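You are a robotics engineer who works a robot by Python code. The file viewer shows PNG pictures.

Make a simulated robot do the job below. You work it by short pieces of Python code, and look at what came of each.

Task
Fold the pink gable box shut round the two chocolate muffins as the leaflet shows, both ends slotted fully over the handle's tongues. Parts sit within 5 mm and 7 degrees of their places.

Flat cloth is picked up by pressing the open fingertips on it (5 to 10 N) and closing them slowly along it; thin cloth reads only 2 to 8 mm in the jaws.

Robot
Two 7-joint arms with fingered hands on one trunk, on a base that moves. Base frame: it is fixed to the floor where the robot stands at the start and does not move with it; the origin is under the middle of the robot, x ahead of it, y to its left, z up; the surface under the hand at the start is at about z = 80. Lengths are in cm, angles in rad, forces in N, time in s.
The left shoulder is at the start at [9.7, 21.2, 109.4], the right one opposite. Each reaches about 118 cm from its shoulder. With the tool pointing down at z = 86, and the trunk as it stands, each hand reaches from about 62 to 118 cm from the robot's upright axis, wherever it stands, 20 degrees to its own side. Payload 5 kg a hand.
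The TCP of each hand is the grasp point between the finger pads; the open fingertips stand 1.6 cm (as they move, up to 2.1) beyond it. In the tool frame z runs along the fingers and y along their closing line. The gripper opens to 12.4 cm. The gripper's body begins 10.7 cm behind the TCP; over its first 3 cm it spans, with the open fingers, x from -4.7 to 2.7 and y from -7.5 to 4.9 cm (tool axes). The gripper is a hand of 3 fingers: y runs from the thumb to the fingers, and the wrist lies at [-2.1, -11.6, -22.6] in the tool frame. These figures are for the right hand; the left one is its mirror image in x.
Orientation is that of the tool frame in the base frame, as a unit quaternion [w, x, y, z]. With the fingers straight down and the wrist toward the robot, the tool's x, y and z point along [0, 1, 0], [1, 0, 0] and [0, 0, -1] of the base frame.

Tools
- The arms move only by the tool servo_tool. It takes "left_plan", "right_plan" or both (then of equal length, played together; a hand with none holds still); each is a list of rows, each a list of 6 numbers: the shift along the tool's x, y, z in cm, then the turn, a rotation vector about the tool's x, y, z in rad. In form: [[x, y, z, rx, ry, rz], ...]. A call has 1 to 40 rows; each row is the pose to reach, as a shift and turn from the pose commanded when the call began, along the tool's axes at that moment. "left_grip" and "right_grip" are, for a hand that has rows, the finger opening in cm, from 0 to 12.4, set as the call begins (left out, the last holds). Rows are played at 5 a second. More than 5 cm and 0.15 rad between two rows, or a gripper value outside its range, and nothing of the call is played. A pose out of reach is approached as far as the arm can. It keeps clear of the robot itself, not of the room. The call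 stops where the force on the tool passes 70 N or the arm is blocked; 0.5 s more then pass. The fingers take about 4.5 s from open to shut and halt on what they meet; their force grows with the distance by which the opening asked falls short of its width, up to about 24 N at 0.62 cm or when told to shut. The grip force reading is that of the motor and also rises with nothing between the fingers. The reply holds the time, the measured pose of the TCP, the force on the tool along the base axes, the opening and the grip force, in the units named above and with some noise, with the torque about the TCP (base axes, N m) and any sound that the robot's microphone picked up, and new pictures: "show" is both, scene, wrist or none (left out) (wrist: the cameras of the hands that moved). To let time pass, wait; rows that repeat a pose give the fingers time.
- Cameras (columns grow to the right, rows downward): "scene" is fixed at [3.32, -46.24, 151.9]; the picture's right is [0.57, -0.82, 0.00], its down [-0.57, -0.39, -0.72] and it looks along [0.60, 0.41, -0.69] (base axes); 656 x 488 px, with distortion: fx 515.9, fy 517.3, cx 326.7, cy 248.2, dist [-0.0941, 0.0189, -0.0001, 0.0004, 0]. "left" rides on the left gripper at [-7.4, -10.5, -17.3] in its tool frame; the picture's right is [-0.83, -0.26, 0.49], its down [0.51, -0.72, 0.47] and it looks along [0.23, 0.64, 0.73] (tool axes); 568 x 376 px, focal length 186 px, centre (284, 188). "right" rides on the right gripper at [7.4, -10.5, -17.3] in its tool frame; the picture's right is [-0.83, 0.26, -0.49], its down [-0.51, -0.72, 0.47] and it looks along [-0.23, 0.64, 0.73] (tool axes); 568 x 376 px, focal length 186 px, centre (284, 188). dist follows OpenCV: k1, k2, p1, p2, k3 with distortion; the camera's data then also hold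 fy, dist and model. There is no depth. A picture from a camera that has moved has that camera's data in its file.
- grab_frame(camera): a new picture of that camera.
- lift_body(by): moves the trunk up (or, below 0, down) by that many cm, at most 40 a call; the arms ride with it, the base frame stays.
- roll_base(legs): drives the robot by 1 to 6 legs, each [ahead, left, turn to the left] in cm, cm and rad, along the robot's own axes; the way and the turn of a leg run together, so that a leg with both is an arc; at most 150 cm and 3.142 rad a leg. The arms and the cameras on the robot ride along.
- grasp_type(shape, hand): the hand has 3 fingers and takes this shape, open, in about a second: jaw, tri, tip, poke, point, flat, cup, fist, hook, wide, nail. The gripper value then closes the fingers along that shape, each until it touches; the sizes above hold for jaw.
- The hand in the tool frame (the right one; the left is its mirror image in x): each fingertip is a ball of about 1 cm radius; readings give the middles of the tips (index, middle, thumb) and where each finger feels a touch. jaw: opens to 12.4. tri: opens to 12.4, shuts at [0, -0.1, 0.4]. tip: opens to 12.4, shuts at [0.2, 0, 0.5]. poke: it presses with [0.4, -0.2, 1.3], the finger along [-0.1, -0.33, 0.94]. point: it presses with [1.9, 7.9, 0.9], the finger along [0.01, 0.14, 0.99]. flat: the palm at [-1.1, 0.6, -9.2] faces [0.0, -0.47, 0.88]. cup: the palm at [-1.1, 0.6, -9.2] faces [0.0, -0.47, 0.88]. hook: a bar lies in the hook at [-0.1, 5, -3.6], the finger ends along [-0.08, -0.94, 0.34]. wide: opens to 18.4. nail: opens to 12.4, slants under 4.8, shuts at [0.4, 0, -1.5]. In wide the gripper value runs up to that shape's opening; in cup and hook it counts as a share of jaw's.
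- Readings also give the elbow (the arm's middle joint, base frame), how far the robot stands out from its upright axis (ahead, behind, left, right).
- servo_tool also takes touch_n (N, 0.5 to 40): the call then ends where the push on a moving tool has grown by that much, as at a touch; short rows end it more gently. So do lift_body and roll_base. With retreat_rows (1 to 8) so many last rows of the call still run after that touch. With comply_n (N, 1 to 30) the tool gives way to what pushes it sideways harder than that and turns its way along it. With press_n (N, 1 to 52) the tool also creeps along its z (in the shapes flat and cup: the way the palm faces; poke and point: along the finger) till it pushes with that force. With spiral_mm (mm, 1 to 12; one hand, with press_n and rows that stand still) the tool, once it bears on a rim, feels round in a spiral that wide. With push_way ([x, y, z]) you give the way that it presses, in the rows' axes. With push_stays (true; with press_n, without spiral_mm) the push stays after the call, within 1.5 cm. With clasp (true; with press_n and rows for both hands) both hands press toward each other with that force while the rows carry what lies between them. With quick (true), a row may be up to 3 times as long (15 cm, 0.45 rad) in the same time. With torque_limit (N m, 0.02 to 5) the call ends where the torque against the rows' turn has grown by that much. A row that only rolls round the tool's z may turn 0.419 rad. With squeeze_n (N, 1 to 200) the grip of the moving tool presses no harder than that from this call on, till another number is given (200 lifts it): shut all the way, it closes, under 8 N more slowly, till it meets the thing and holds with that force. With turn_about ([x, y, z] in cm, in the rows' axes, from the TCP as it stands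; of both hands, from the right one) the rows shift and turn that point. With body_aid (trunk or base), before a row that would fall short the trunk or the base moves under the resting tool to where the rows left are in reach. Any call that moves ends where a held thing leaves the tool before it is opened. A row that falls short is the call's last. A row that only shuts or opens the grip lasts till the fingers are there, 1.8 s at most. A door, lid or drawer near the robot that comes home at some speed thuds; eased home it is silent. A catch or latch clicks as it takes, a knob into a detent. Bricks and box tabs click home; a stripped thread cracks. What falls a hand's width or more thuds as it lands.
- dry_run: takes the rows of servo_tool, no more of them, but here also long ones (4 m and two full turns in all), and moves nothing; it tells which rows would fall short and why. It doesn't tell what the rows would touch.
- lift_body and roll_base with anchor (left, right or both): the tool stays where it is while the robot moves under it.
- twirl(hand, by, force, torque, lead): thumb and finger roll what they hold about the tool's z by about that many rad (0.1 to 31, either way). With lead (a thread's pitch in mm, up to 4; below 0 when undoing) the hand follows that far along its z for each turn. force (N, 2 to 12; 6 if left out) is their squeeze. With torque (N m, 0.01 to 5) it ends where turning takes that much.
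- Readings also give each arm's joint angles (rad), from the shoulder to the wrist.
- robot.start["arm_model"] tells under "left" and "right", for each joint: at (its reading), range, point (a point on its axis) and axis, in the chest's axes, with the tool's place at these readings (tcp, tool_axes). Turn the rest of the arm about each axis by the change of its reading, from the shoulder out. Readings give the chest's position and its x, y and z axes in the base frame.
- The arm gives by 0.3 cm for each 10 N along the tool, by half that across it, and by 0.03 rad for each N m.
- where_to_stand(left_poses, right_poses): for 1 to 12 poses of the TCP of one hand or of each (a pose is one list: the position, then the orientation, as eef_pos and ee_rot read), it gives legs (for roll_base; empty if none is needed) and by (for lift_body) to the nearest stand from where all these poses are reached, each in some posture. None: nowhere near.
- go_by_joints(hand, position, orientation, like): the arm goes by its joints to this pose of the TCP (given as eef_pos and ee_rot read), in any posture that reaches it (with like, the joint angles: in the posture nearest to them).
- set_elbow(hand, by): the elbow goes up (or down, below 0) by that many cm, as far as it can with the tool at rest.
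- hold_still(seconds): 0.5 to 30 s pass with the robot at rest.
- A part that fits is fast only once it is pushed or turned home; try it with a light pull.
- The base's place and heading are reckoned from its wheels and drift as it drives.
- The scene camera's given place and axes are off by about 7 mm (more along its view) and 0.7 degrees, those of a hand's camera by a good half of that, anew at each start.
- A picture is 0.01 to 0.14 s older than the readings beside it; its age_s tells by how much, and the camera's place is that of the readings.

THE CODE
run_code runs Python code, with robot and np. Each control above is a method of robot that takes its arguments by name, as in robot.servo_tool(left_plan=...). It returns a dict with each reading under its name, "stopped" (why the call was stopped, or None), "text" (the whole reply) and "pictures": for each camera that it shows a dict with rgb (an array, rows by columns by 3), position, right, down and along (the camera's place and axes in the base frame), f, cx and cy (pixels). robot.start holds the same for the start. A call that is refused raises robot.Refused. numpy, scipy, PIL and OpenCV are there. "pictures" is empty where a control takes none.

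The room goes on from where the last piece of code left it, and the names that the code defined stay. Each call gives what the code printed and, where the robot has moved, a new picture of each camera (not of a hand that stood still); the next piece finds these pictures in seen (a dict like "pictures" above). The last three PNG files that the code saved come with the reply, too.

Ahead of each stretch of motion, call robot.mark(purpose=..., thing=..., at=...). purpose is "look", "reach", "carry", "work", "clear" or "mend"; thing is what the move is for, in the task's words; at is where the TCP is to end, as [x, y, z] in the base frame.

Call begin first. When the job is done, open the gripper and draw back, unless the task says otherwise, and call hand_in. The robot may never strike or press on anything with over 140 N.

Request:
begin()

```text
The code runs in /workdir/runs/start0.
time: 0.0
left_eef_pos: [71.63, 23.73, 105.61]
left_ee_rot: [0.0, 0.707, 0.707, 0.001]
left_wrist_force: [0.8, 0.4, -0.5]
left_moment: [0.0, -0.02, -0.02]
left_finger_gap: 12.37
left_gripper_force: 0.1
left_shape: jaw
left_fingertips: [[-0.9, 7.13, 0.43], [1.55, 7.1, 0.49], [-0.02, -7.15, 0.18]]
left_joint angles: [1.723, 0.71, -0.469, 2.051, 0.922, -2.011, 0.733]
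left_elbow: [44.54, 51.0, 95.11]
right_eef_pos: [57.9, -37.58, 107.44]
right_ee_rot: [0.0, 0.707, 0.707, -0.001]
right_wrist_force: [-0.2, -0.9, -0.2]
right_moment: [0.01, 0.0, -0.01]
right_finger_gap: 12.36
right_gripper_force: 0.0
right_shape: jaw
right_fingertips: [[0.9, 7.03, 0.38], [-1.54, 7.2, 0.48], [0.04, -7.18, 0.24]]
right_joint angles: [1.541, 1.274, -0.265, 2.26, -1.782, 1.765, -2.395]
right_elbow: [23.74, -66.55, 103.52]
trunk travel left (down, up): [-28.3, 28.0]
robot x, y, heading: [-0.02, -0.23, -0.001]
stands out: [81.3, 29.6, 60.7, 76.0]
chest position: [8.24, -0.0, 110.61]
chest axes: [[0.8115, 0.0, -0.5843], [0.0, 1.0, 0.0], [0.5843, 0.0, 0.8115]]
at 0 s; pictures: scene, right, left
```

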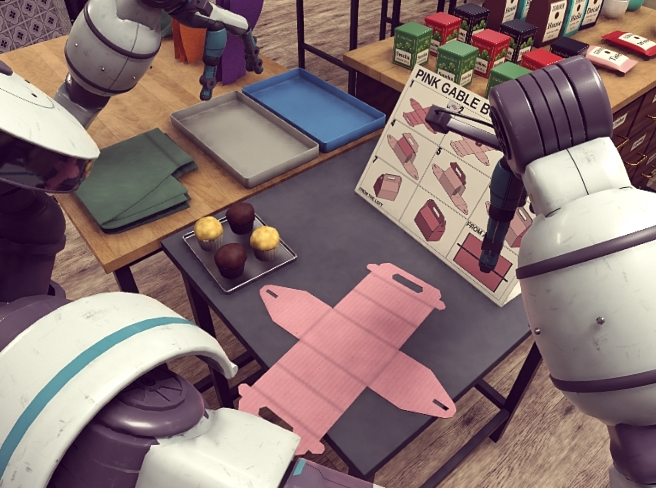

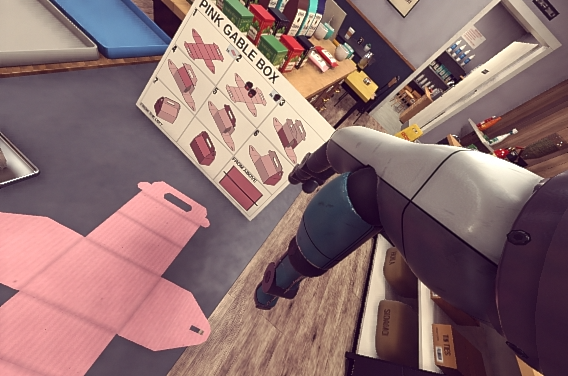

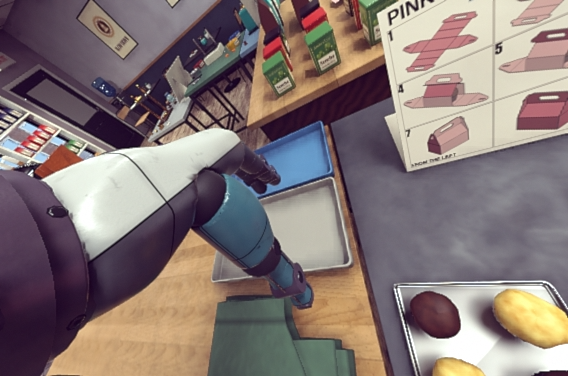

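```python
from PIL import Image
import cv2, json
print(robot.start.keys())
print(robot.start['arm_model'])
P=robot.start['pictures']
for k,v in P.items():
    print(k,{a:b for a,b in v.items() if a!='rgb'})
def crop(p,box,s,name):
    im=Image.fromarray(p['rgb']).crop(box); im=im.resize((int(im.width*s),int(im.height*s)),Image.LANCZOS); im.save(name)
crop(P['right'],(120,0,350,230),5,'a.png')
crop(P['left'],(370,0,568,180),5,'b.png')
crop(P['scene'],(340,50,560,320),4.5,'c.png')
```

```text
dict_keys(['stopped', 'text', 'time', 'left_eef_pos', 'left_ee_rot', 'left_wrist_force', 'left_moment', 'left_finger_gap', 'left_gripper_force', 'left_shape', 'left_fingertips', 'left_joint angles', 'left_elbow', 'right_eef_pos', 'right_ee_rot', 'right_wrist_force', 'right_moment', 'right_finger_gap', 'right_gripper_force', 'right_shape', 'right_fingertips', 'right_joint angles', 'right_elbow', 'trunk travel left (down, up)', 'robot x, y, heading', 'stands out', 'chest position', 'chest axes', 'pictures', 'arm_model'])
{'left': {'at': [1.72194, 0.71, -0.46949, 2.05006, 0.92118, -2.0101, 0.73251], 'range': [[-1.15192, 2.96706], [-0.40143, 2.56563], [-2.56563, 2.56563], [0.03491, 2.51327], [-2.86234, 2.86234], [-2.00713, 2.00713], [-3.00197, 3.00197]], 'point': [[2.0, 12.79, 0.0], [2.0, 21.17, 0.0], [12.76, 30.53, 1.64], [38.43, 51.12, 8.79], [38.17, 44.08, 21.56], [31.97, 25.91, 44.65], [37.22, 25.91, 43.01]], 'axis': [[0.0, -1.0, 0.0], [-0.1506, 0.0, 0.9886], [-0.7498, -0.6518, -0.1143], [0.6428, -0.6764, -0.3597], [0.2063, 0.605, -0.769], [-0.1987, -0.7436, -0.6384], [-0.9549, 0.0002, 0.297]], 'slides': [False, False, False, False, False, False, False], 'tcp': [54.54, 23.77, 33.1], 'tool_axes': [[0.0002, 1.0, -0.0002], [0.8118, 0.0, 0.5839], [0.5839, -0.0003, -0.8118]]}, 'right': {'at':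 [1.5413, 1.27444, -0.26512, 2.26003, -1.78285, 1.76418, -2.39477], 'range': [[-1.15192, 2.96706], [-0.40143, 2.56563], [-2.56563, 2.56563], [0.03491, 2.51327], [-2.86234, 2.86234], [-2.00713, 2.00713], [-3.00197, 3.00197]], 'point': [[2.0, -12.8, 0.0], [2.0, -21.17, 0.0], [6.19, -34.9, -0.12], [16.97, -66.65, 3.02], [18.83, -59.7, 15.7], [19.72, -39.66, 38.05], [24.98, -39.66, 36.42]], 'axis': [[0.0, -1.0, 0.0], [-0.0295, 0.0, -0.9996], [0.292, -0.9564, -0.0086], [-0.9148, -0.2819, 0.2891], [0.0296, 0.6672, 0.7443], [-0.2012, 0.7333, -0.6494], [0.9552, -0.0002, -0.2961]], 'slides': [False, False, False, False, False, False, False], 'tcp': [42.3, -37.54, 26.53], 'tool_axes': [[0.0, 1.0, -0.0007], [0.8113, 0.0004, 0.5846], [0.5846, -0.0006, -0.8113]]}}
scene {'position': array([  3.32, -46.24, 151.9 ]), 'right': array([ 0.567 , -0.8237,  0.    ]), 'down': array([-0.5686, -0.3914, -0.7235]), 'along': array([ 0.596 ,  0.4102, -0.6903]), 'f': 515.9, 'cx': 326.7, 'cy': 248.2, 'fy': 517.3, 'dist': array([-0.0941,  0.0189, -0.0001,  0.0004,  0.    ]), 'model': 'radial', 'age_s': 0.085}
right {'position': array([ 47.57, -30.24, 124.66]), 'right': array([ 0.2629, -0.8301,  0.4917]), 'down': array([-0.7216, -0.5074, -0.4709]), 'along': array([ 0.6405, -0.231 , -0.7324]), 'f': 185.8, 'cx': 284.0, 'cy': 188.0, 'age_s': 0.085}
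left {'position': array([ 61.3 ,  16.4 , 122.78]), 'right': array([-0.2612, -0.8303, -0.4925]), 'down': array([-0.7228,  0.5064, -0.4703]), 'along': array([ 0.6397,  0.2332, -0.7324]), 'f': 185.8, 'cx': 284.0, 'cy': 188.0, 'age_s': 0.066}
at 0 s; pictures: a.png, b.png, c.png
```

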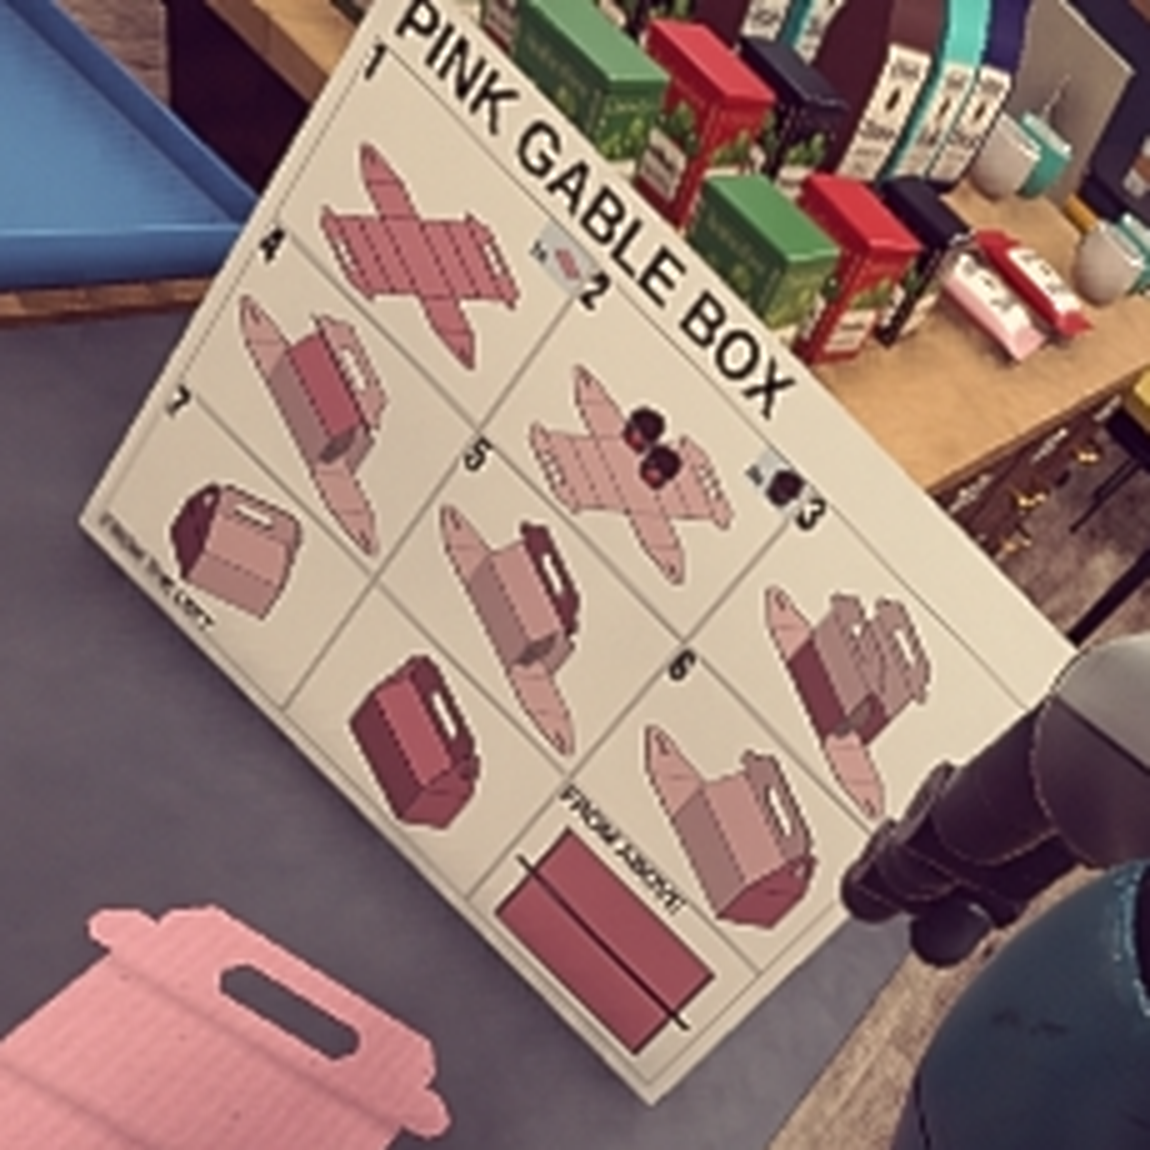

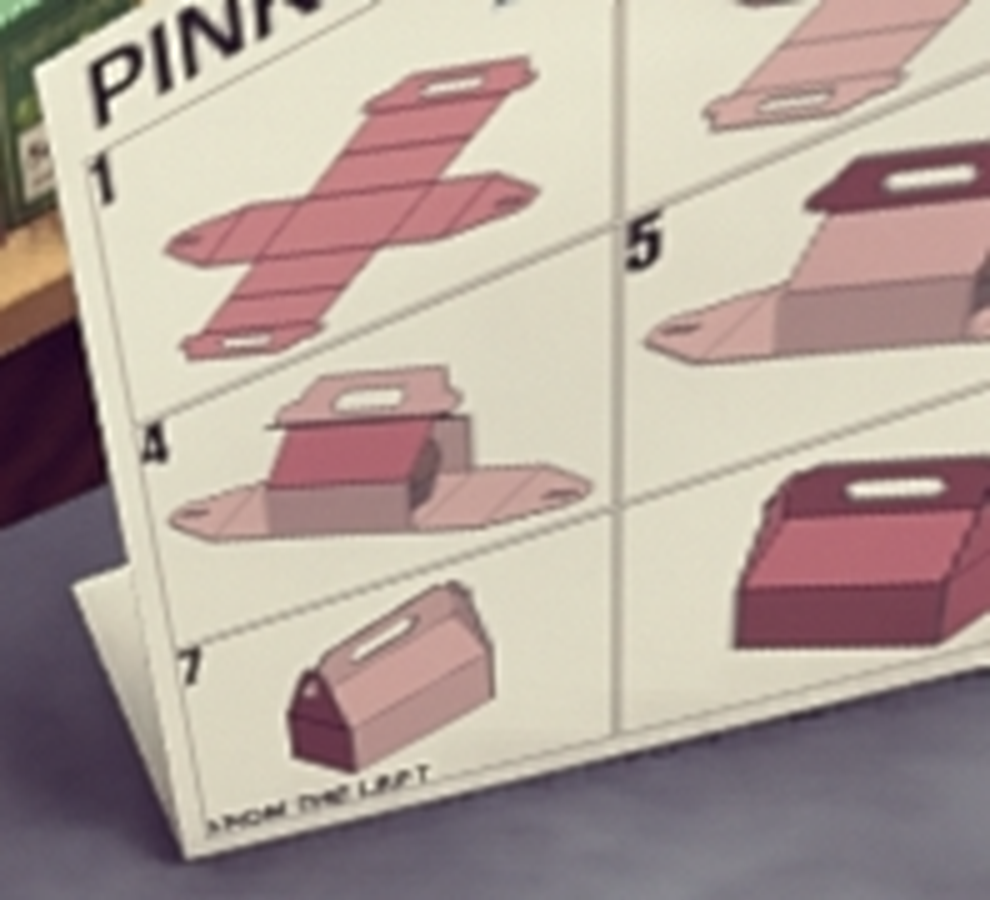

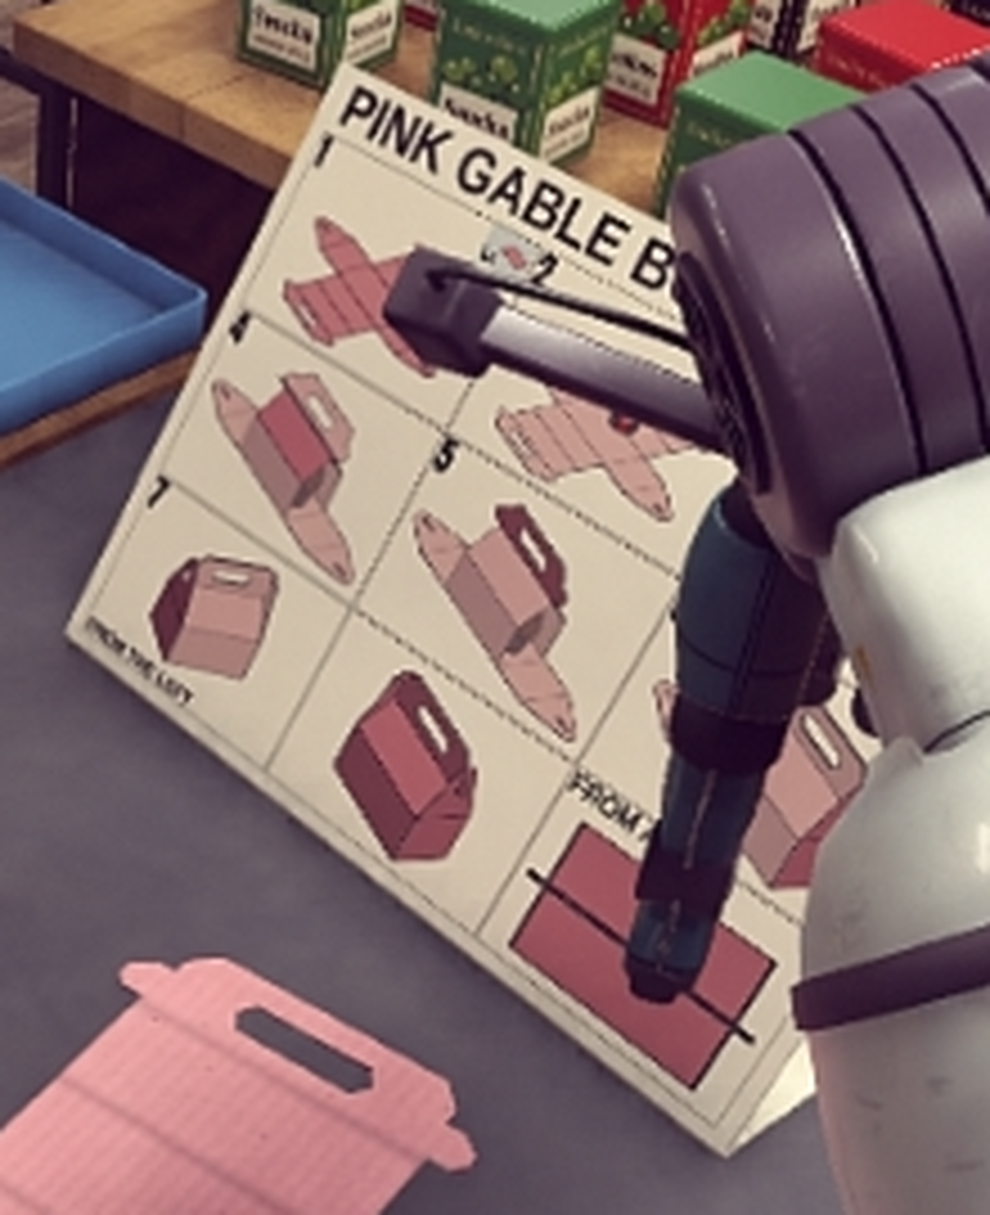

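```python
def avg(cam,n=6):
    fr=[robot.grab_frame(camera=cam)['pictures'][cam] for _ in range(n)]
    p=dict(fr[-1]); p['rgb']=np.mean([f['rgb'].astype(float) for f in fr],0).round().astype(np.uint8)
    for k in ['position','right','down','along']: p[k]=np.mean([f[k] for f in fr],0)
    return p
def proj(p,X):
    X=np.asarray(X,float); d=X-p['position']
    z=d@p['along']; x=d@p['right']/z; y=d@p['down']/z
    if 'dist' in p:
        k1,k2,p1,p2,k3=p['dist']; r2=x*x+y*y; k=1+k1*r2+k2*r2**2+k3*r2**3
        x,y=x*k+2*p1*x*y+p2*(r2+2*x*x), y*k+p1*(r2+2*y*y)+2*p2*x*y
    return np.stack([p['cx']+p['f']*x,p['cy']+p.get('fy',p['f'])*y],-1)
def ray(p,uv):
    u,v=uv
    if 'dist' in p:
        K=np.array([[p['f'],0,p['cx']],[0,p['fy'],p['cy']],[0,0,1]])
        x,y=cv2.undistortPoints(np.array([[[u,v]]],float),K,np.array(p['dist']))[0,0]
    else: x,y=(u-p['cx'])/p['f'],(v-p['cy'])/p['f']
    d=x*p['right']+y*p['down']+p['along']; return d/np.linalg.norm(d)
def onz(p,uv,z):
    d=ray(p,uv); return p['position']+d*(z-p['position'][2])/d[2]
def tri(obs):
    A=np.zeros((3,3));b=np.zeros(3)
    for p,uv in obs:
        d=ray(p,uv);M=np.eye(3)-np.outer(d,d);A+=M;b+=M@p['position']
    X=np.linalg.solve(A,b); return X,[np.round(proj(p,X)-uv,1) for p,uv in obs]
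def top(p,z,xr,yr,s,name=None,grid=5):
    xs=np.arange(xr[1],xr[0],-1/s); ys=np.arange(yr[1],yr[0],-1/s)
    X,Y=np.meshgrid(xs,ys,indexing='ij'); uv=proj(p,np.stack([X,Y,np.full_like(X,z)],-1)).astype(np.float32)
    im=cv2.remap(p['rgb'],uv[...,0],uv[...,1],cv2.INTER_CUBIC)
    if grid:
      for x in range(int(np.ceil(xr[0]/grid))*grid,int(xr[1])+1,grid):
        r=int((xr[1]-x)*s); cv2.line(im,(0,r),(12,r),(255,255,0),1); cv2.putText(im,str(x),(14,r+4),0,0.4,(255,255,0))
        for y in range(int(np.ceil(yr[0]/grid))*grid,int(yr[1])+1,grid):
            cv2.circle(im,(int((yr[1]-y)*s),r),1,(0,255,255),-1)
      for y in range(int(np.ceil(yr[0]/grid))*grid,int(yr[1])+1,grid):
        c=int((yr[1]-y)*s); cv2.putText(im,str(y),(c-8,12),0,0.4,(255,255,0))
    if name: Image.fromarray(im).save(name)
    return im
S0=avg('scene');R0=avg('right');L0=avg('left')
print(robot.grab_frame(camera='scene')['text'])
top(S0,80,(30,100),(-45,25),15,'a.png'); top(R0,80,(30,100),(-45,25),15,'b.png')
crop(S0,(160,180,480,480),3.5,'c.png')
```

```text
taken
at 0 s; pictures: a.png, b.png, c.png
```

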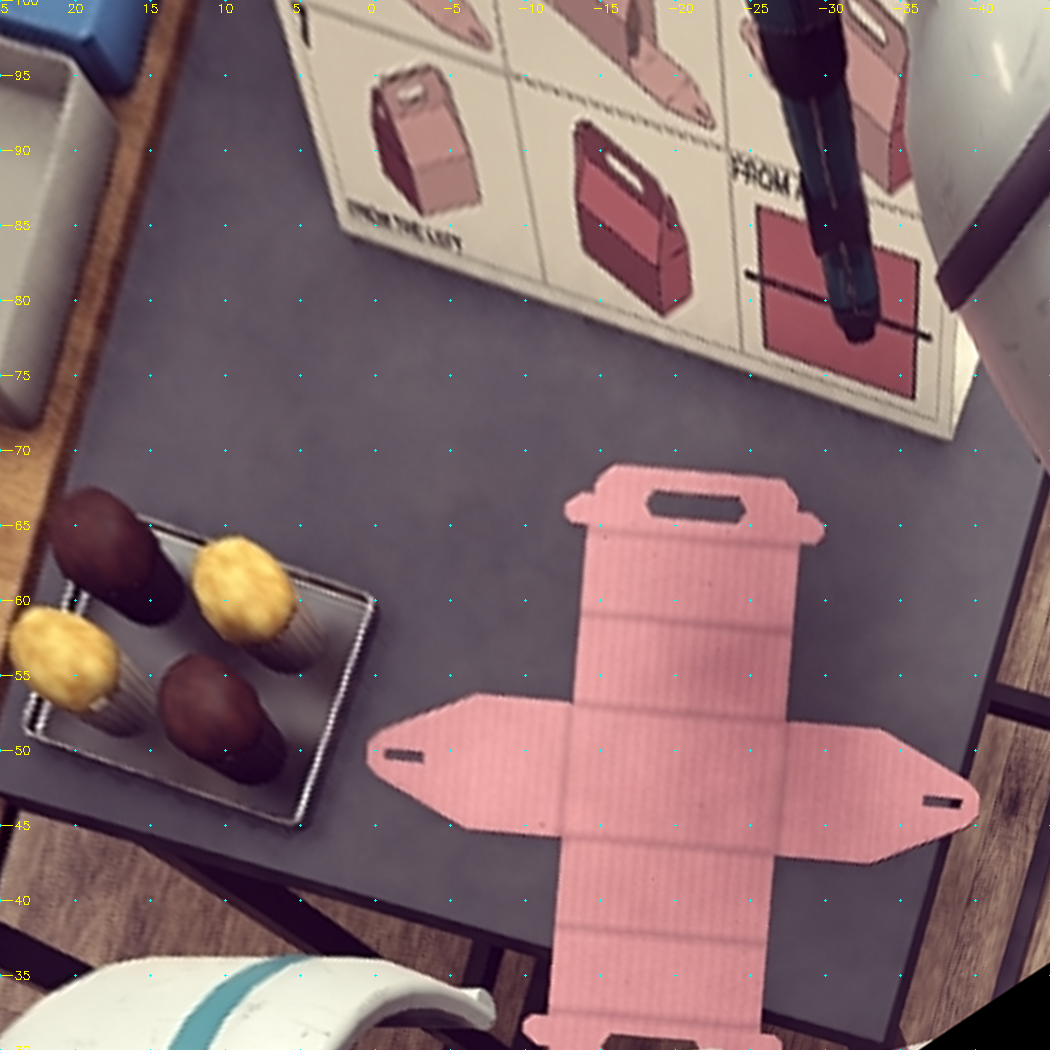

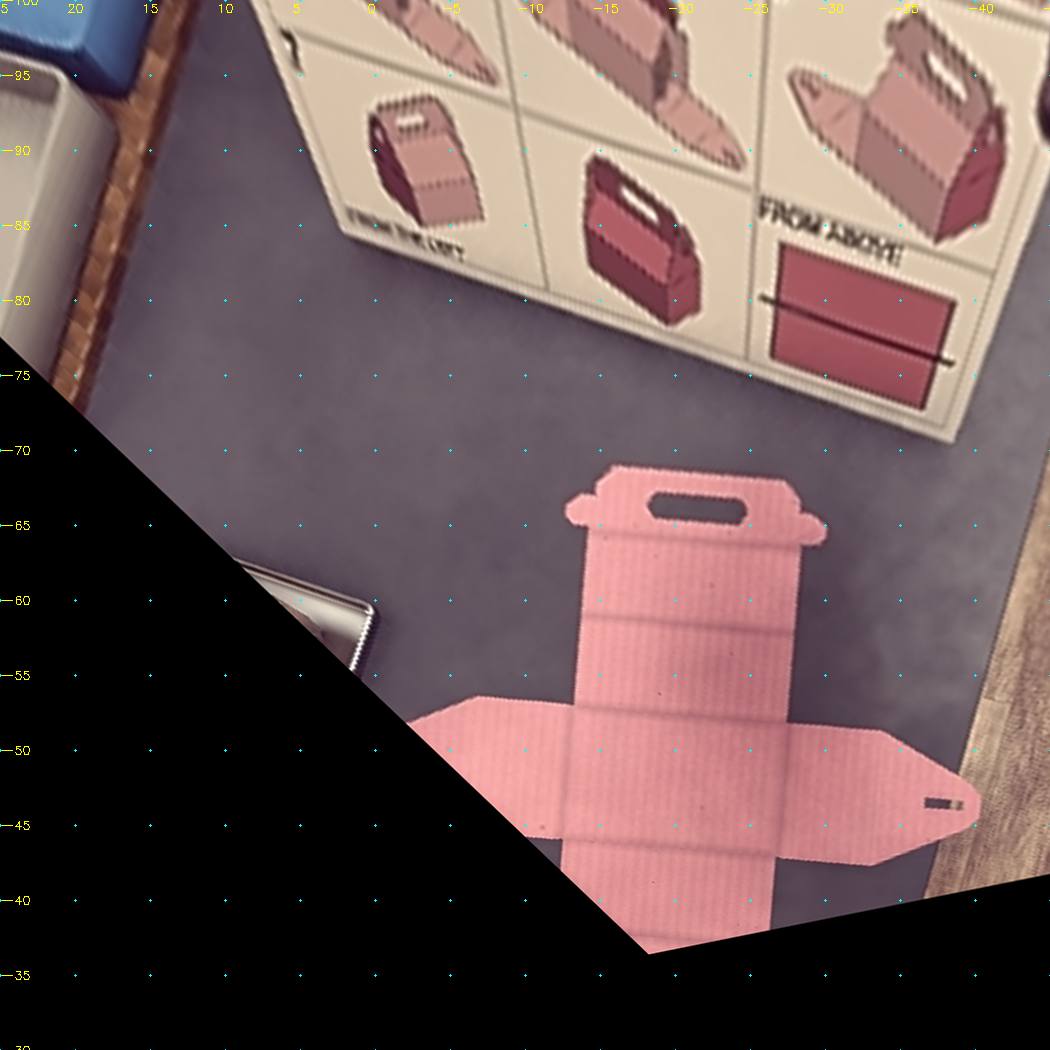

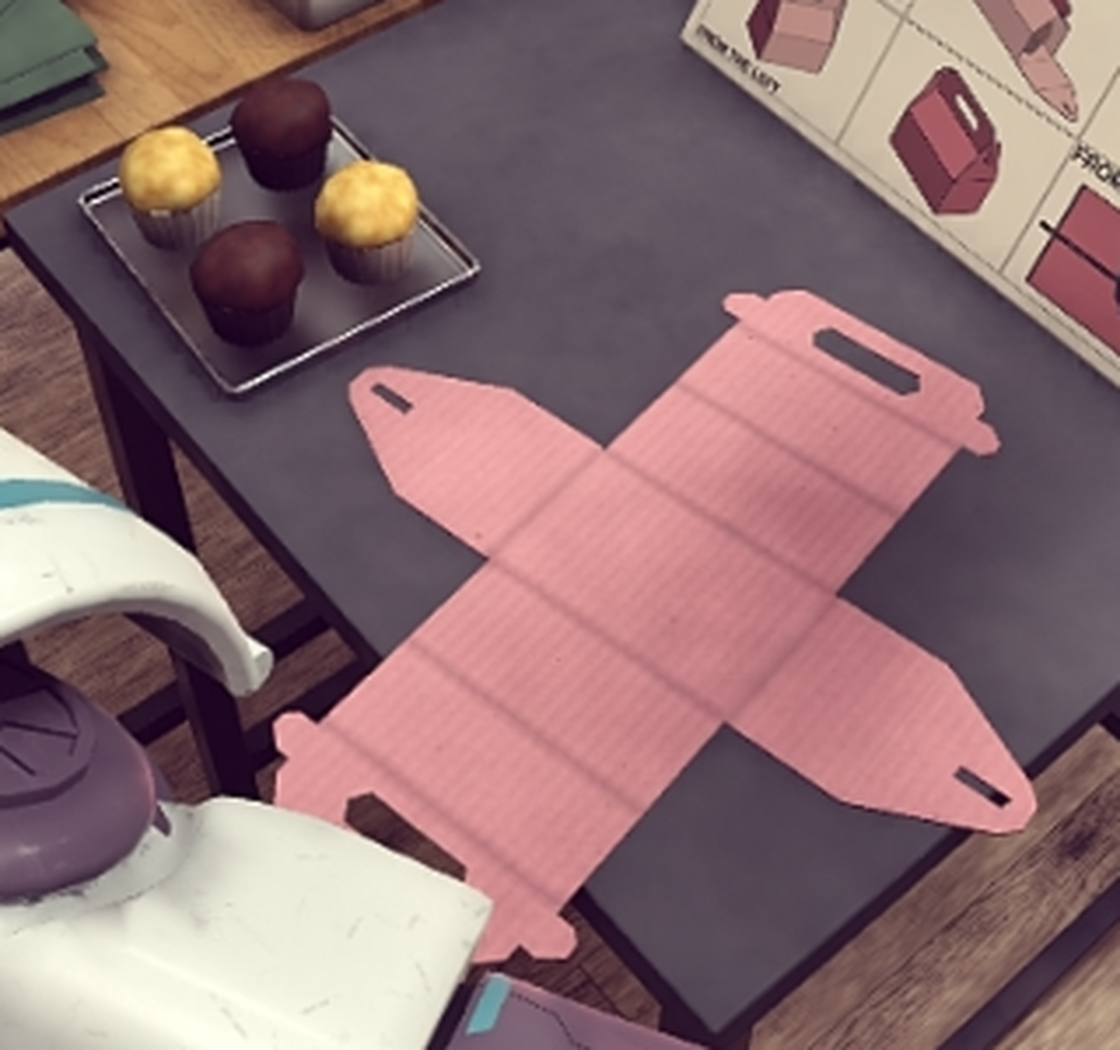

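```python
# leaflet plane
A=np.array([84.6,2.1,80]);B=np.array([70.7,-38.5,80])
TL,e=tri([(S0,(340+341/4.5,50+62/4.5)),(L0,(370+37/5,70/5))]);print(TL,e)
ex=(B-A)/np.linalg.norm(B-A); up=TL-A; up-=ex*(up@ex); H=np.linalg.norm(up); up/=H; print(H,up)
def plane(p,O,ex,ey,w,h,s,name):
    U,V=np.meshgrid(np.arange(0,w,1/s),np.arange(0,h,1/s))
    X=O+U[...,None]*ex+V[...,None]*ey; uv=proj(p,X).astype(np.float32)
    im=cv2.remap(p['rgb'],uv[...,0],uv[...,1],cv2.INTER_LANCZOS4); Image.fromarray(im).save(name); return im
plane(R0,A+up*(H+1)-ex,ex,-up,45,H+2,28,'a.png')
plane(S0,A+up*(H+1)-ex,ex,-up,45,H+2,28,'b.png')
top(S0,80,(24,72),(-44,4),25,'c.png',grid=2)
```

```text
[ 97.46236261  -3.59624199 106.71694881] [array([-0.5,  1.8]), array([-0.8, -2.4])]
30.16931090093817 [ 0.43946914 -0.15045865  0.88556709]
at 0 s; pictures: a.png, b.png, c.png
```

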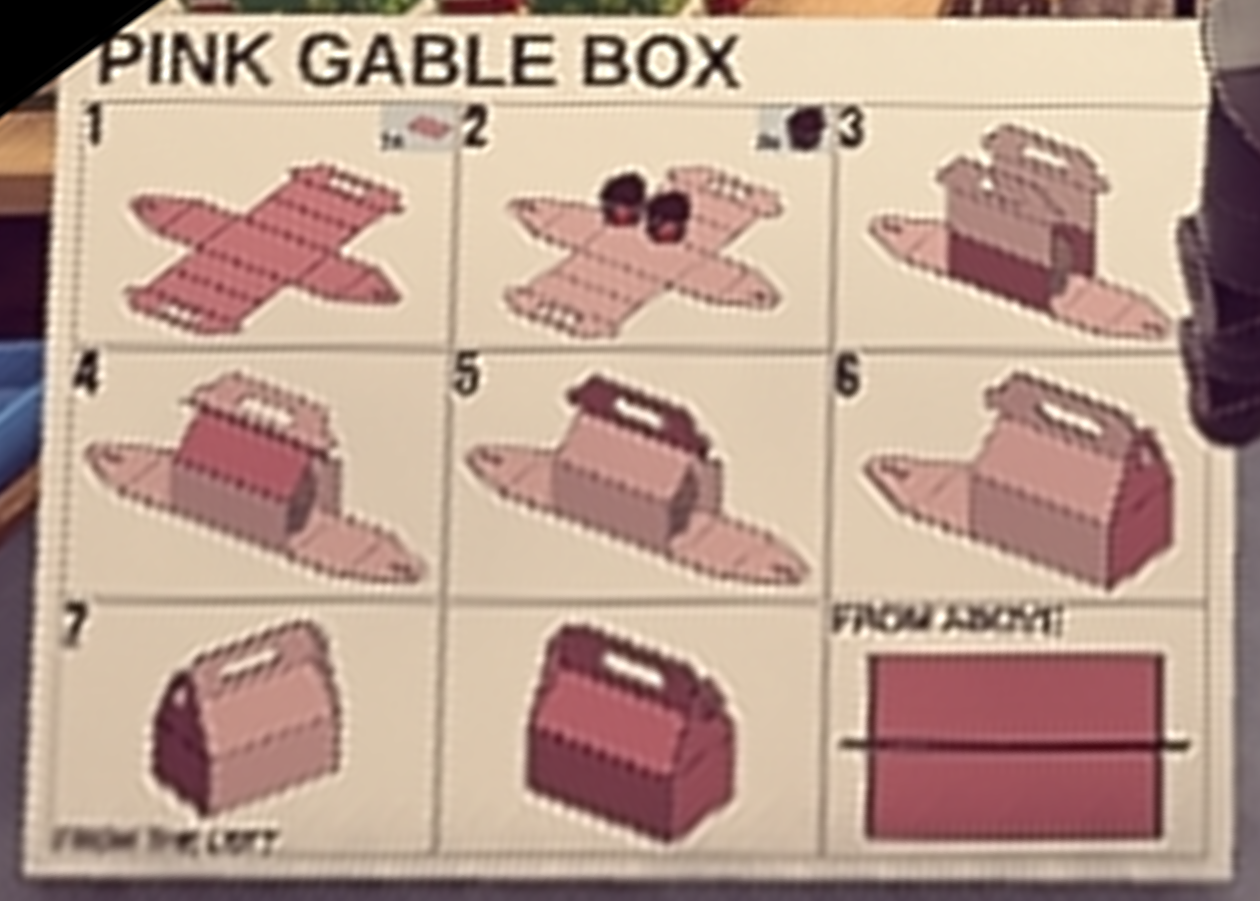

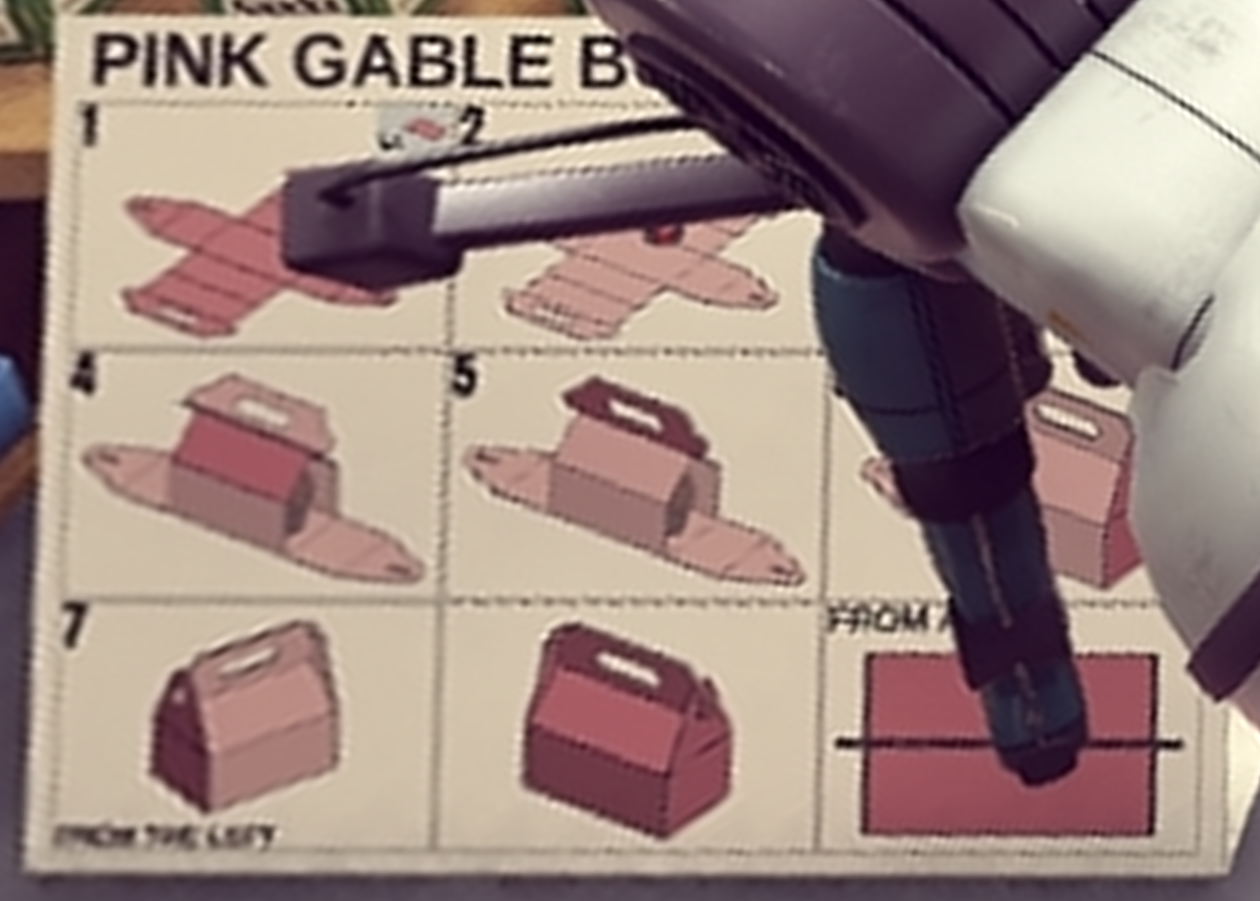

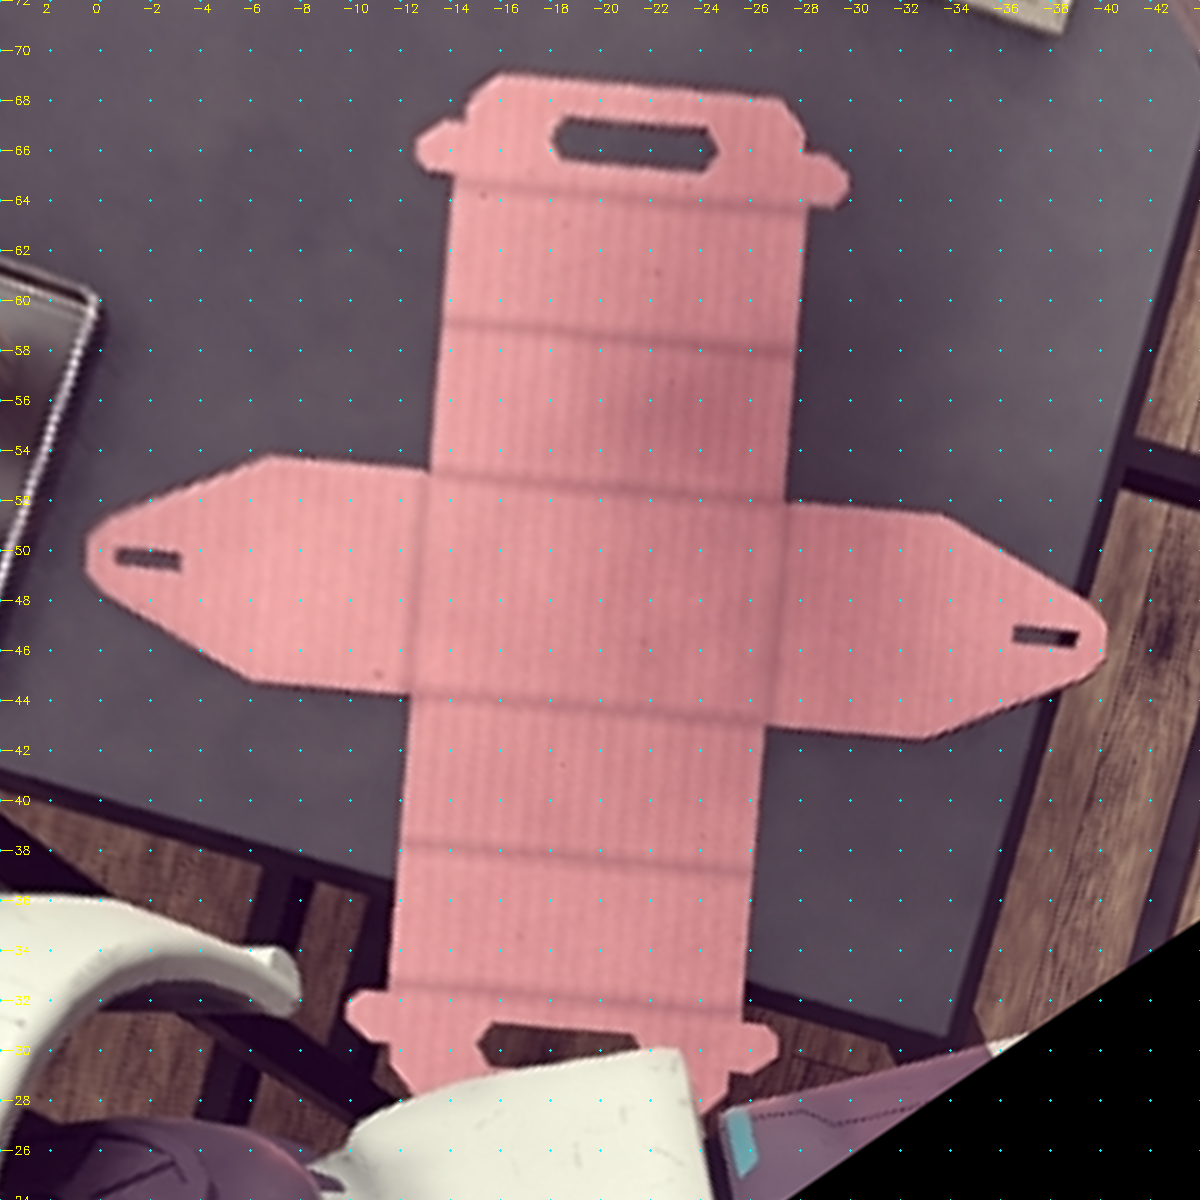

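```python
from scipy.spatial.transform import Rotation as Rot, Slerp
from scipy.optimize import least_squares
np.set_printoptions(precision=2,suppress=True,linewidth=160)
AM=robot.start['arm_model']
def fk(h,q,pts=False):
    m=AM[h];R=np.eye(3);t=np.zeros(3);P=[]
    for i in range(7):
        a=np.array(m['axis'][i]);a=a/np.linalg.norm(a);p=np.array(m['point'][i])
        P.append(R@p+t)
        Ri=Rot.from_rotvec(a*(q[i]-m['at'][i])).as_matrix()
        t=t+R@(p-Ri@p);R=R@Ri
    X=R@np.array(m['tcp'])+t;T=R@np.array(m['tool_axes']).T
    return (X,T,np.array(P)) if pts else (X,T)
def ik(h,X,T,chest,q0=None,w=0.02):
    cp,cR=chest;Xc=cR.T@(np.array(X)-cp);Tc=cR.T@T
    m=AM[h];lo,hi=np.array(m['range']).T
    q0=np.clip(np.array(m['at'] if q0 is None else q0),lo+.01,hi-.01)
    def f(q):
        x,t=fk(h,q);u=(q-(lo+hi)/2)/((hi-lo)/2)
        return np.r_[x-Xc,20*Rot.from_matrix(t@Tc.T).as_rotvec(),w*u**3*3,w*0.3*(q-q0)]
    s=least_squares(f,q0,bounds=(lo,hi),max_nfev=80)
    return s.x,np.linalg.norm(s.fun[:6]),np.min(np.minimum(s.x-lo,hi-s.x))
R_DOWN=np.array([[0,1,0],[1,0,0],[0,0,-1.]]).T
def Rz(a):return Rot.from_euler('z',a,degrees=True).as_matrix()
def Ry(a):return Rot.from_euler('y',a,degrees=True).as_matrix()
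def Rx(a):return Rot.from_euler('x',a,degrees=True).as_matrix()
def q2R(q):return Rot.from_quat([q[1],q[2],q[3],q[0]]).as_matrix()
def R2q(R):
    q=Rot.from_matrix(R).as_quat();return [float(q[3]),float(q[0]),float(q[1]),float(q[2])]
st=robot.start
ch=(np.array(st['chest position']),np.array(st['chest axes']).T)
for D in [72,80,88]:
  print('D',D)
  for h,n,X,T in [('left','muf',[D,28,84],Rz(-65)@R_DOWN),('left','place',[D,-3,84],Rz(-30)@R_DOWN),('left','pinch',[D,2,93],R_DOWN),('left','pinchlean',[D,2,93],Rx(-25)@R_DOWN),
     ('left','near',[D-20,0,81],Ry(-45)@R_DOWN),('left','end',[D,19,80],R_DOWN),('right','far',[D+20,0,80],R_DOWN),('right','farup',[D,0,93],Ry(-55)@R_DOWN),('right','end',[D,-20,80],Rx(45)@R_DOWN),('right','near',[D-20,0,80],R_DOWN)]:
    q,e,mg=ik(h,X,T,ch);print(h,n,q,round(e,2),round(mg,2),'elbow',ch[0]+ch[1]@fk(h,q,True)[2][3])
crop(S0,(180,190,300,300),9,'a.png');crop(L0,(390,270,568,376),6,'b.png');crop(R0,(230,130,390,320),6,'c.png')
```

```text
D 72
left muf [ 1.45  0.99 -0.64  1.83  1.58 -1.35 -0.52] 0.0 0.66 elbow [32.38 60.1  92.75]
left place [ 1.78  0.58 -1.15  2.    0.88 -1.4   0.75] 0.0 0.51 elbow [48.76 44.7  94.13]
left pinch [ 2.04  0.61 -1.25  2.06  0.92 -1.7   1.3 ] 0.0 0.31 elbow [ 50.68  45.8  104.06]
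left pinchlean [ 1.74  0.73 -0.95  2.12  0.93 -1.41  1.34] 0.0 0.39 elbow [44.59 50.84 94.77]
left near [ 1.48  0.52 -1.72  2.51 -0.75 -2.01  1.38] 1.54 0.0 elbow [42.17 41.96 80.71]
left end [ 1.46  0.86 -0.83  2.13  0.69 -1.55  0.95] 0.0 0.38 elbow [36.16 55.54 88.75]
right far [ 2.16  0.43 -1.67  1.46 -2.19  1.16 -1.95] 0.0 0.68 elbow [ 54.78 -37.91 107.61]
right farup [ 2.83  0.07 -2.57  2.31 -2.86  1.75 -0.47] 0.28 0.0 elbow [ 50.1  -22.71 135.52]
right end [ 1.26  1.15 -0.78  2.02 -1.86  0.65 -2.18] 0.0 0.5 elbow [ 24.82 -63.81  93.31]
right near [ 2.21  0.58 -1.79  2.48 -2.34  1.66 -1.21] 0.0 0.03 elbow [ 51.82 -44.43 109.14]
D 80
left muf [ 1.72  0.94 -0.94  1.59  1.66 -1.27 -0.62] 0.0 0.74 elbow [37.95 58.15 97.41]
left place [ 1.84  0.53 -1.17  1.78  0.93 -1.31  0.63] 0.0 0.69 elbow [50.61 42.44 95.72]
left pinch [ 1.98  0.54 -1.17  1.85  0.86 -1.65  1.13] 0.0 0.36 elbow [ 51.95  42.93 101.89]
left pinchlean [ 1.8   0.67 -0.99  1.91  0.96 -1.32  1.22] 0.0 0.61 elbow [46.93 48.54 96.09]
left near [ 0.86  0.42 -0.94  2.45 -0.74 -1.4   0.92] 0.0 0.07 elbow [22.37 37.81 66.22]
left end [ 1.47  0.72 -0.76  1.91  0.65 -1.54  0.79] 0.0 0.47 elbow [39.75 50.83 86.46]
right far [ 2.16  0.31 -1.67  1.15 -2.09  1.06 -2.13] 0.0 0.71 elbow [ 56.46 -32.41 107.6 ]
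right farup [ 2.81  0.1  -2.57  2.13 -2.86  1.59 -0.54] 1.06 0.0 elbow [ 50.61 -24.1  134.6 ]
right end [ 1.41  1.02 -0.86  1.81 -1.78  0.7  -2.31] 0.0 0.69 elbow [ 30.72 -60.59  91.76]
right near [ 2.16  0.62 -1.72  2.32 -2.34  1.57 -1.4 ] 0.0 0.2 elbow [ 50.82 -46.08 107.63]
D 88
left muf [ 1.81  0.79 -0.98  1.31  1.66 -1.31 -0.74] 0.0 0.7 elbow [43.78 53.11 98.  ]
left place [ 1.79  0.41 -1.03  1.54  0.9  -1.31  0.43] 0.0 0.69 elbow [52.12 37.32 93.48]
left pinch [ 1.97  0.45 -1.13  1.61  0.82 -1.57  0.98] 0.0 0.43 elbow [ 53.53  39.25 101.21]
left pinchlean [ 1.83  0.58 -0.98  1.67  0.98 -1.27  1.08] 0.0 0.74 elbow [49.54 44.83 96.51]
left near [ 1.03  0.45 -0.94  2.3  -0.6  -1.37  1.01] 0.0 0.21 elbow [29.45 39.4  69.63]
left end [ 1.59  0.65 -0.83  1.68  0.67 -1.44  0.72] 0.0 0.57 elbow [43.91 47.92 88.79]
right far [ 2.06  0.12 -1.42  0.7  -2.15  1.03 -2.45] 0.0 0.52 elbow [ 57.45 -23.2  103.72]
right farup [ 2.77  0.11 -2.57  1.93 -2.86  1.42 -0.6 ] 1.57 0.0 elbow [ 51.59 -24.54 132.87]
right end [ 1.44  0.84 -0.75  1.57 -1.75  0.82 -2.48] 0.0 0.53 elbow [ 36.26 -55.07  88.1 ]
right near [ 2.13  0.62 -1.67  2.13 -2.33  1.48 -1.56] 0.0 0.38 elbow [ 50.87 -45.9  106.62]
at 0 s; pictures: a.png, b.png, c.png
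```

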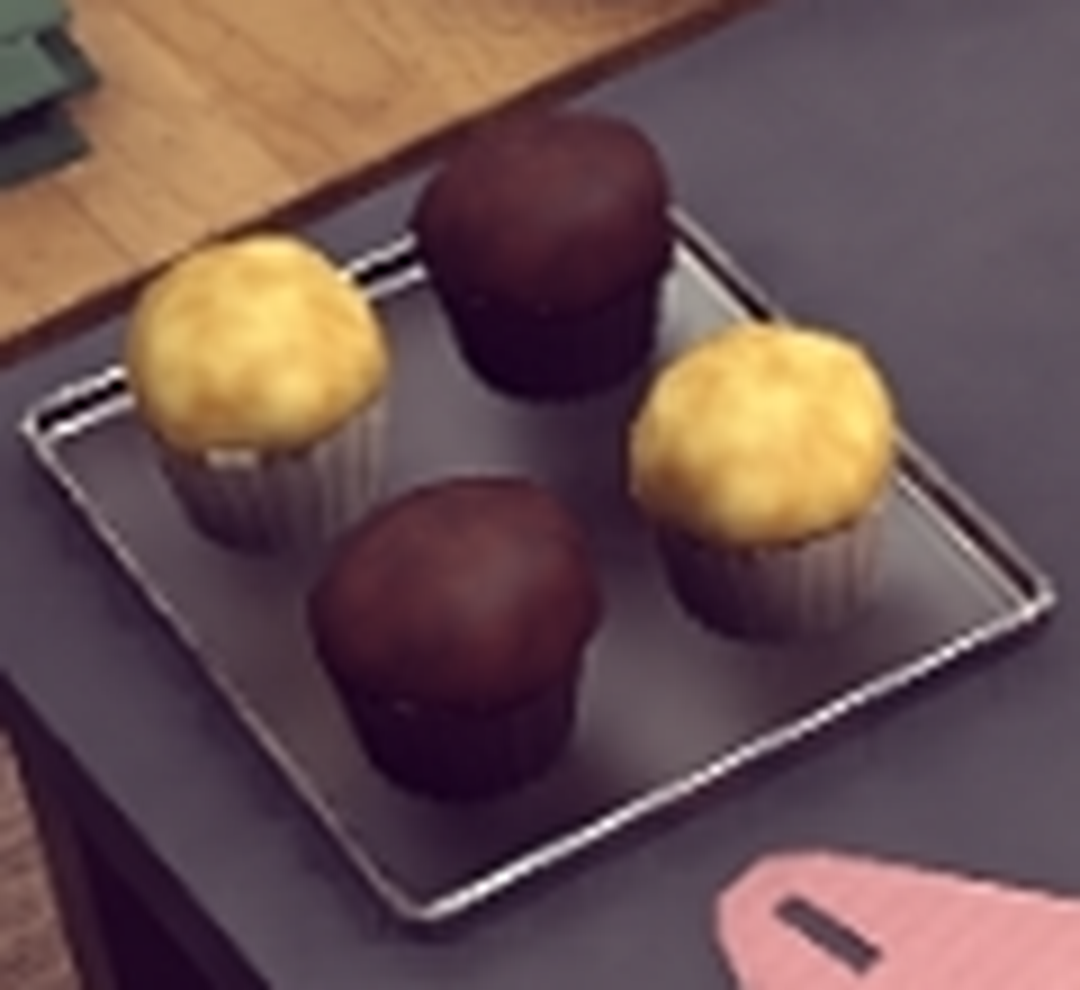

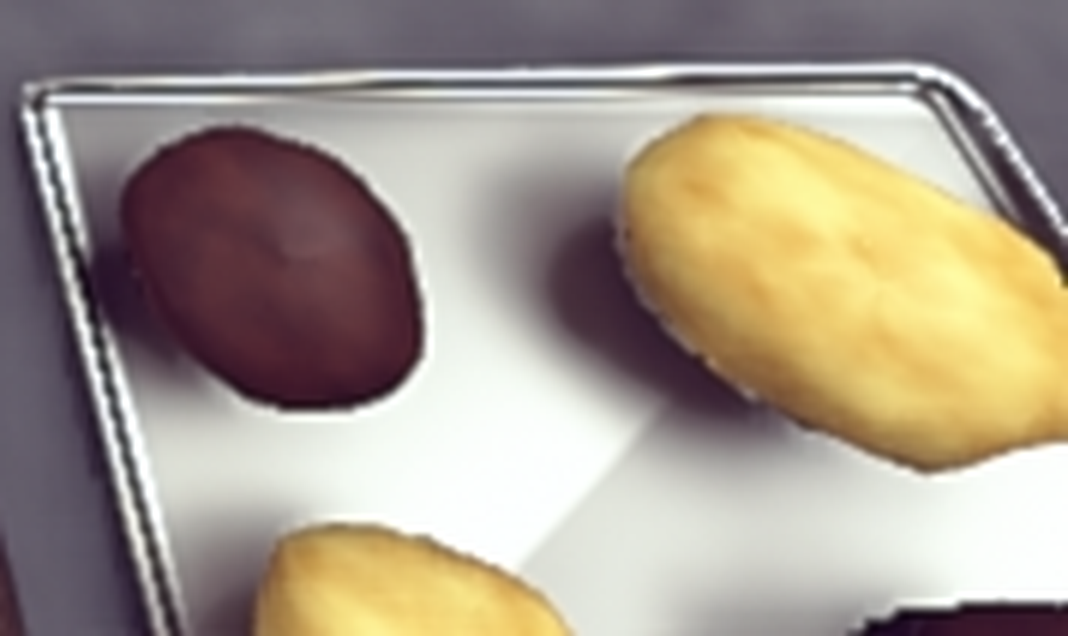

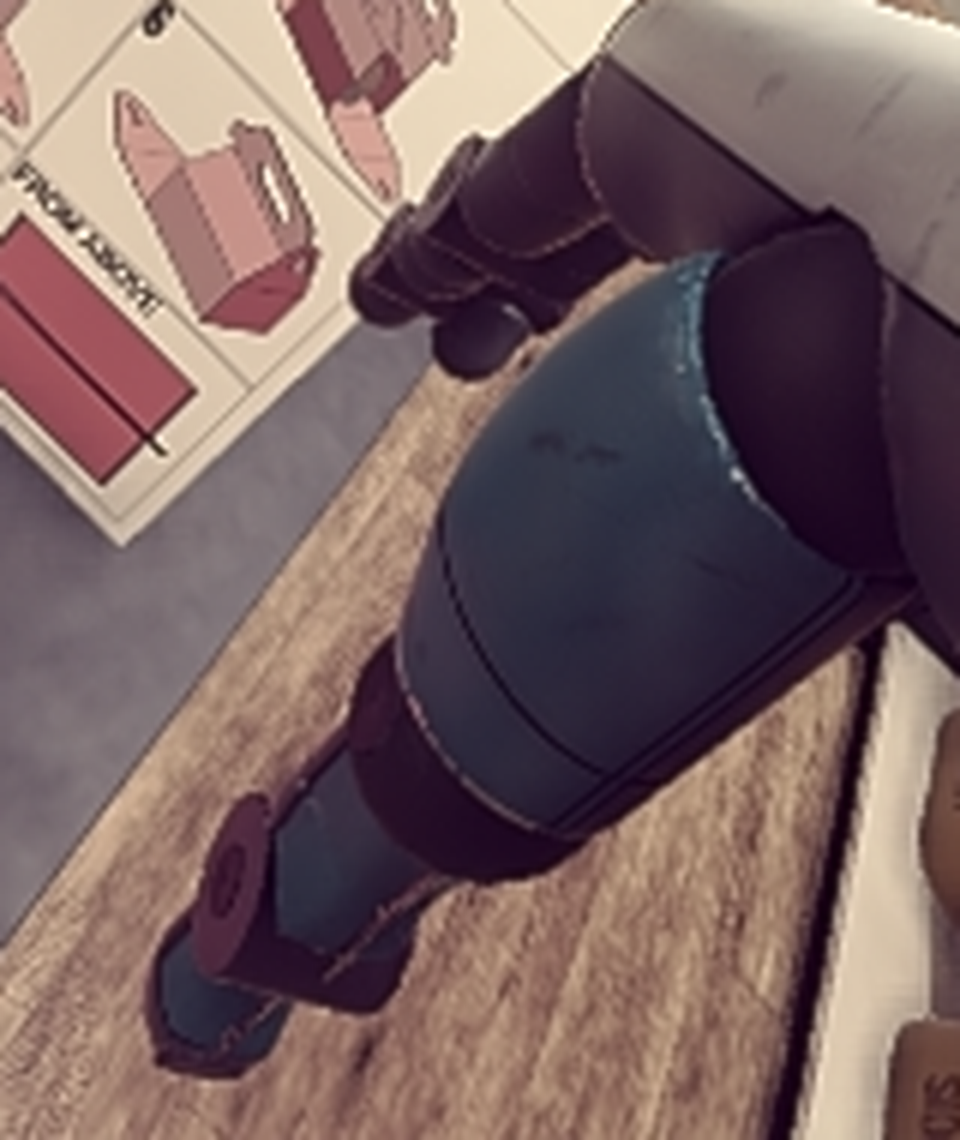

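```python
X,e=tri([(S0,(180+543/9-.5,190+212/9-.5)),(L0,(390+273/6-.5,270+268/6-.5))]);print(X,e)
zt=X[2]
for n,uv,uvb in [('A',(455,592),(462,800)),('B',(543,212),(555,400)),('Y1',(763,433),(775,642)),('Y2',(258,345),(275,553))]:
    t=onz(S0,(180+uv[0]/9-.5,190+uv[1]/9-.5),zt);b=onz(S0,(180+uvb[0]/9-.5,190+uvb[1]/9-.5),80.2)
    d=(b-S0['position'])[:2];d/=np.linalg.norm(d)
    print(n,t,b[:2]+2.15*d)
print('tray corner',tri([(S0,(180+1050/9-.5,190+595/9-.5)),(L0,(390+935/6-.5,270+68/6-.5))]))
c=np.array([48.1,-19.94,80]);RB=Rz(-4.9)
def pose(p,T):return list(map(float,c+RB@np.array(p)))+R2q(RB@T)
lp=[pose([0,28,4],Rz(-60)@R_DOWN),pose([0,-3,4],Rz(-30)@R_DOWN),pose([0,2,13],R_DOWN),pose([0,19,0],R_DOWN),pose([20,0,0],R_DOWN),pose([0,0,13],Ry(-45)@R_DOWN),pose([-18,0,0],R_DOWN)]
rp=[pose([20,0,0],R_DOWN),pose([0,-20,0],Rx(45)@R_DOWN),pose([0,-2,13],R_DOWN),pose([-20,0,0],R_DOWN)]
r=robot.where_to_stand(left_poses=lp,right_poses=rp);print(r)
Image.fromarray(cv2.resize(R0['rgb'],None,fx=2.2,fy=2.2,interpolation=cv2.INTER_CUBIC)).save('a.png')
crop(L0,(180,120,340,320),6,'b.png');crop(S0,(130,0,290,110),7,'c.png')
```

```text
[59.62 13.88 84.97] [array([ 0.2, -0. ]), array([-0. ,  0.3])]
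A [49.35  7.25 84.97] [49.42  8.34]
B [59.59 13.9  84.97] [60.13 15.02]
Y1 [56.72  5.09 84.97] [57.    5.72]
Y2 [52.63 16.07 84.97] [52.58 16.94]
tray corner (array([59.09, -0.61, 81.38]), [array([-0.,  0.]), array([ 0. , -0.1])])
{'stopped': None, 'text': 'legs: [[-7.5, -15.0, 0.0]]\nby: 20.0', 'legs': [[-7.5, -15.0, 0.0]], 'by': 20.0, 'pictures': {}}
at 0 s; pictures: scene, a.png, b.png, c.png
```

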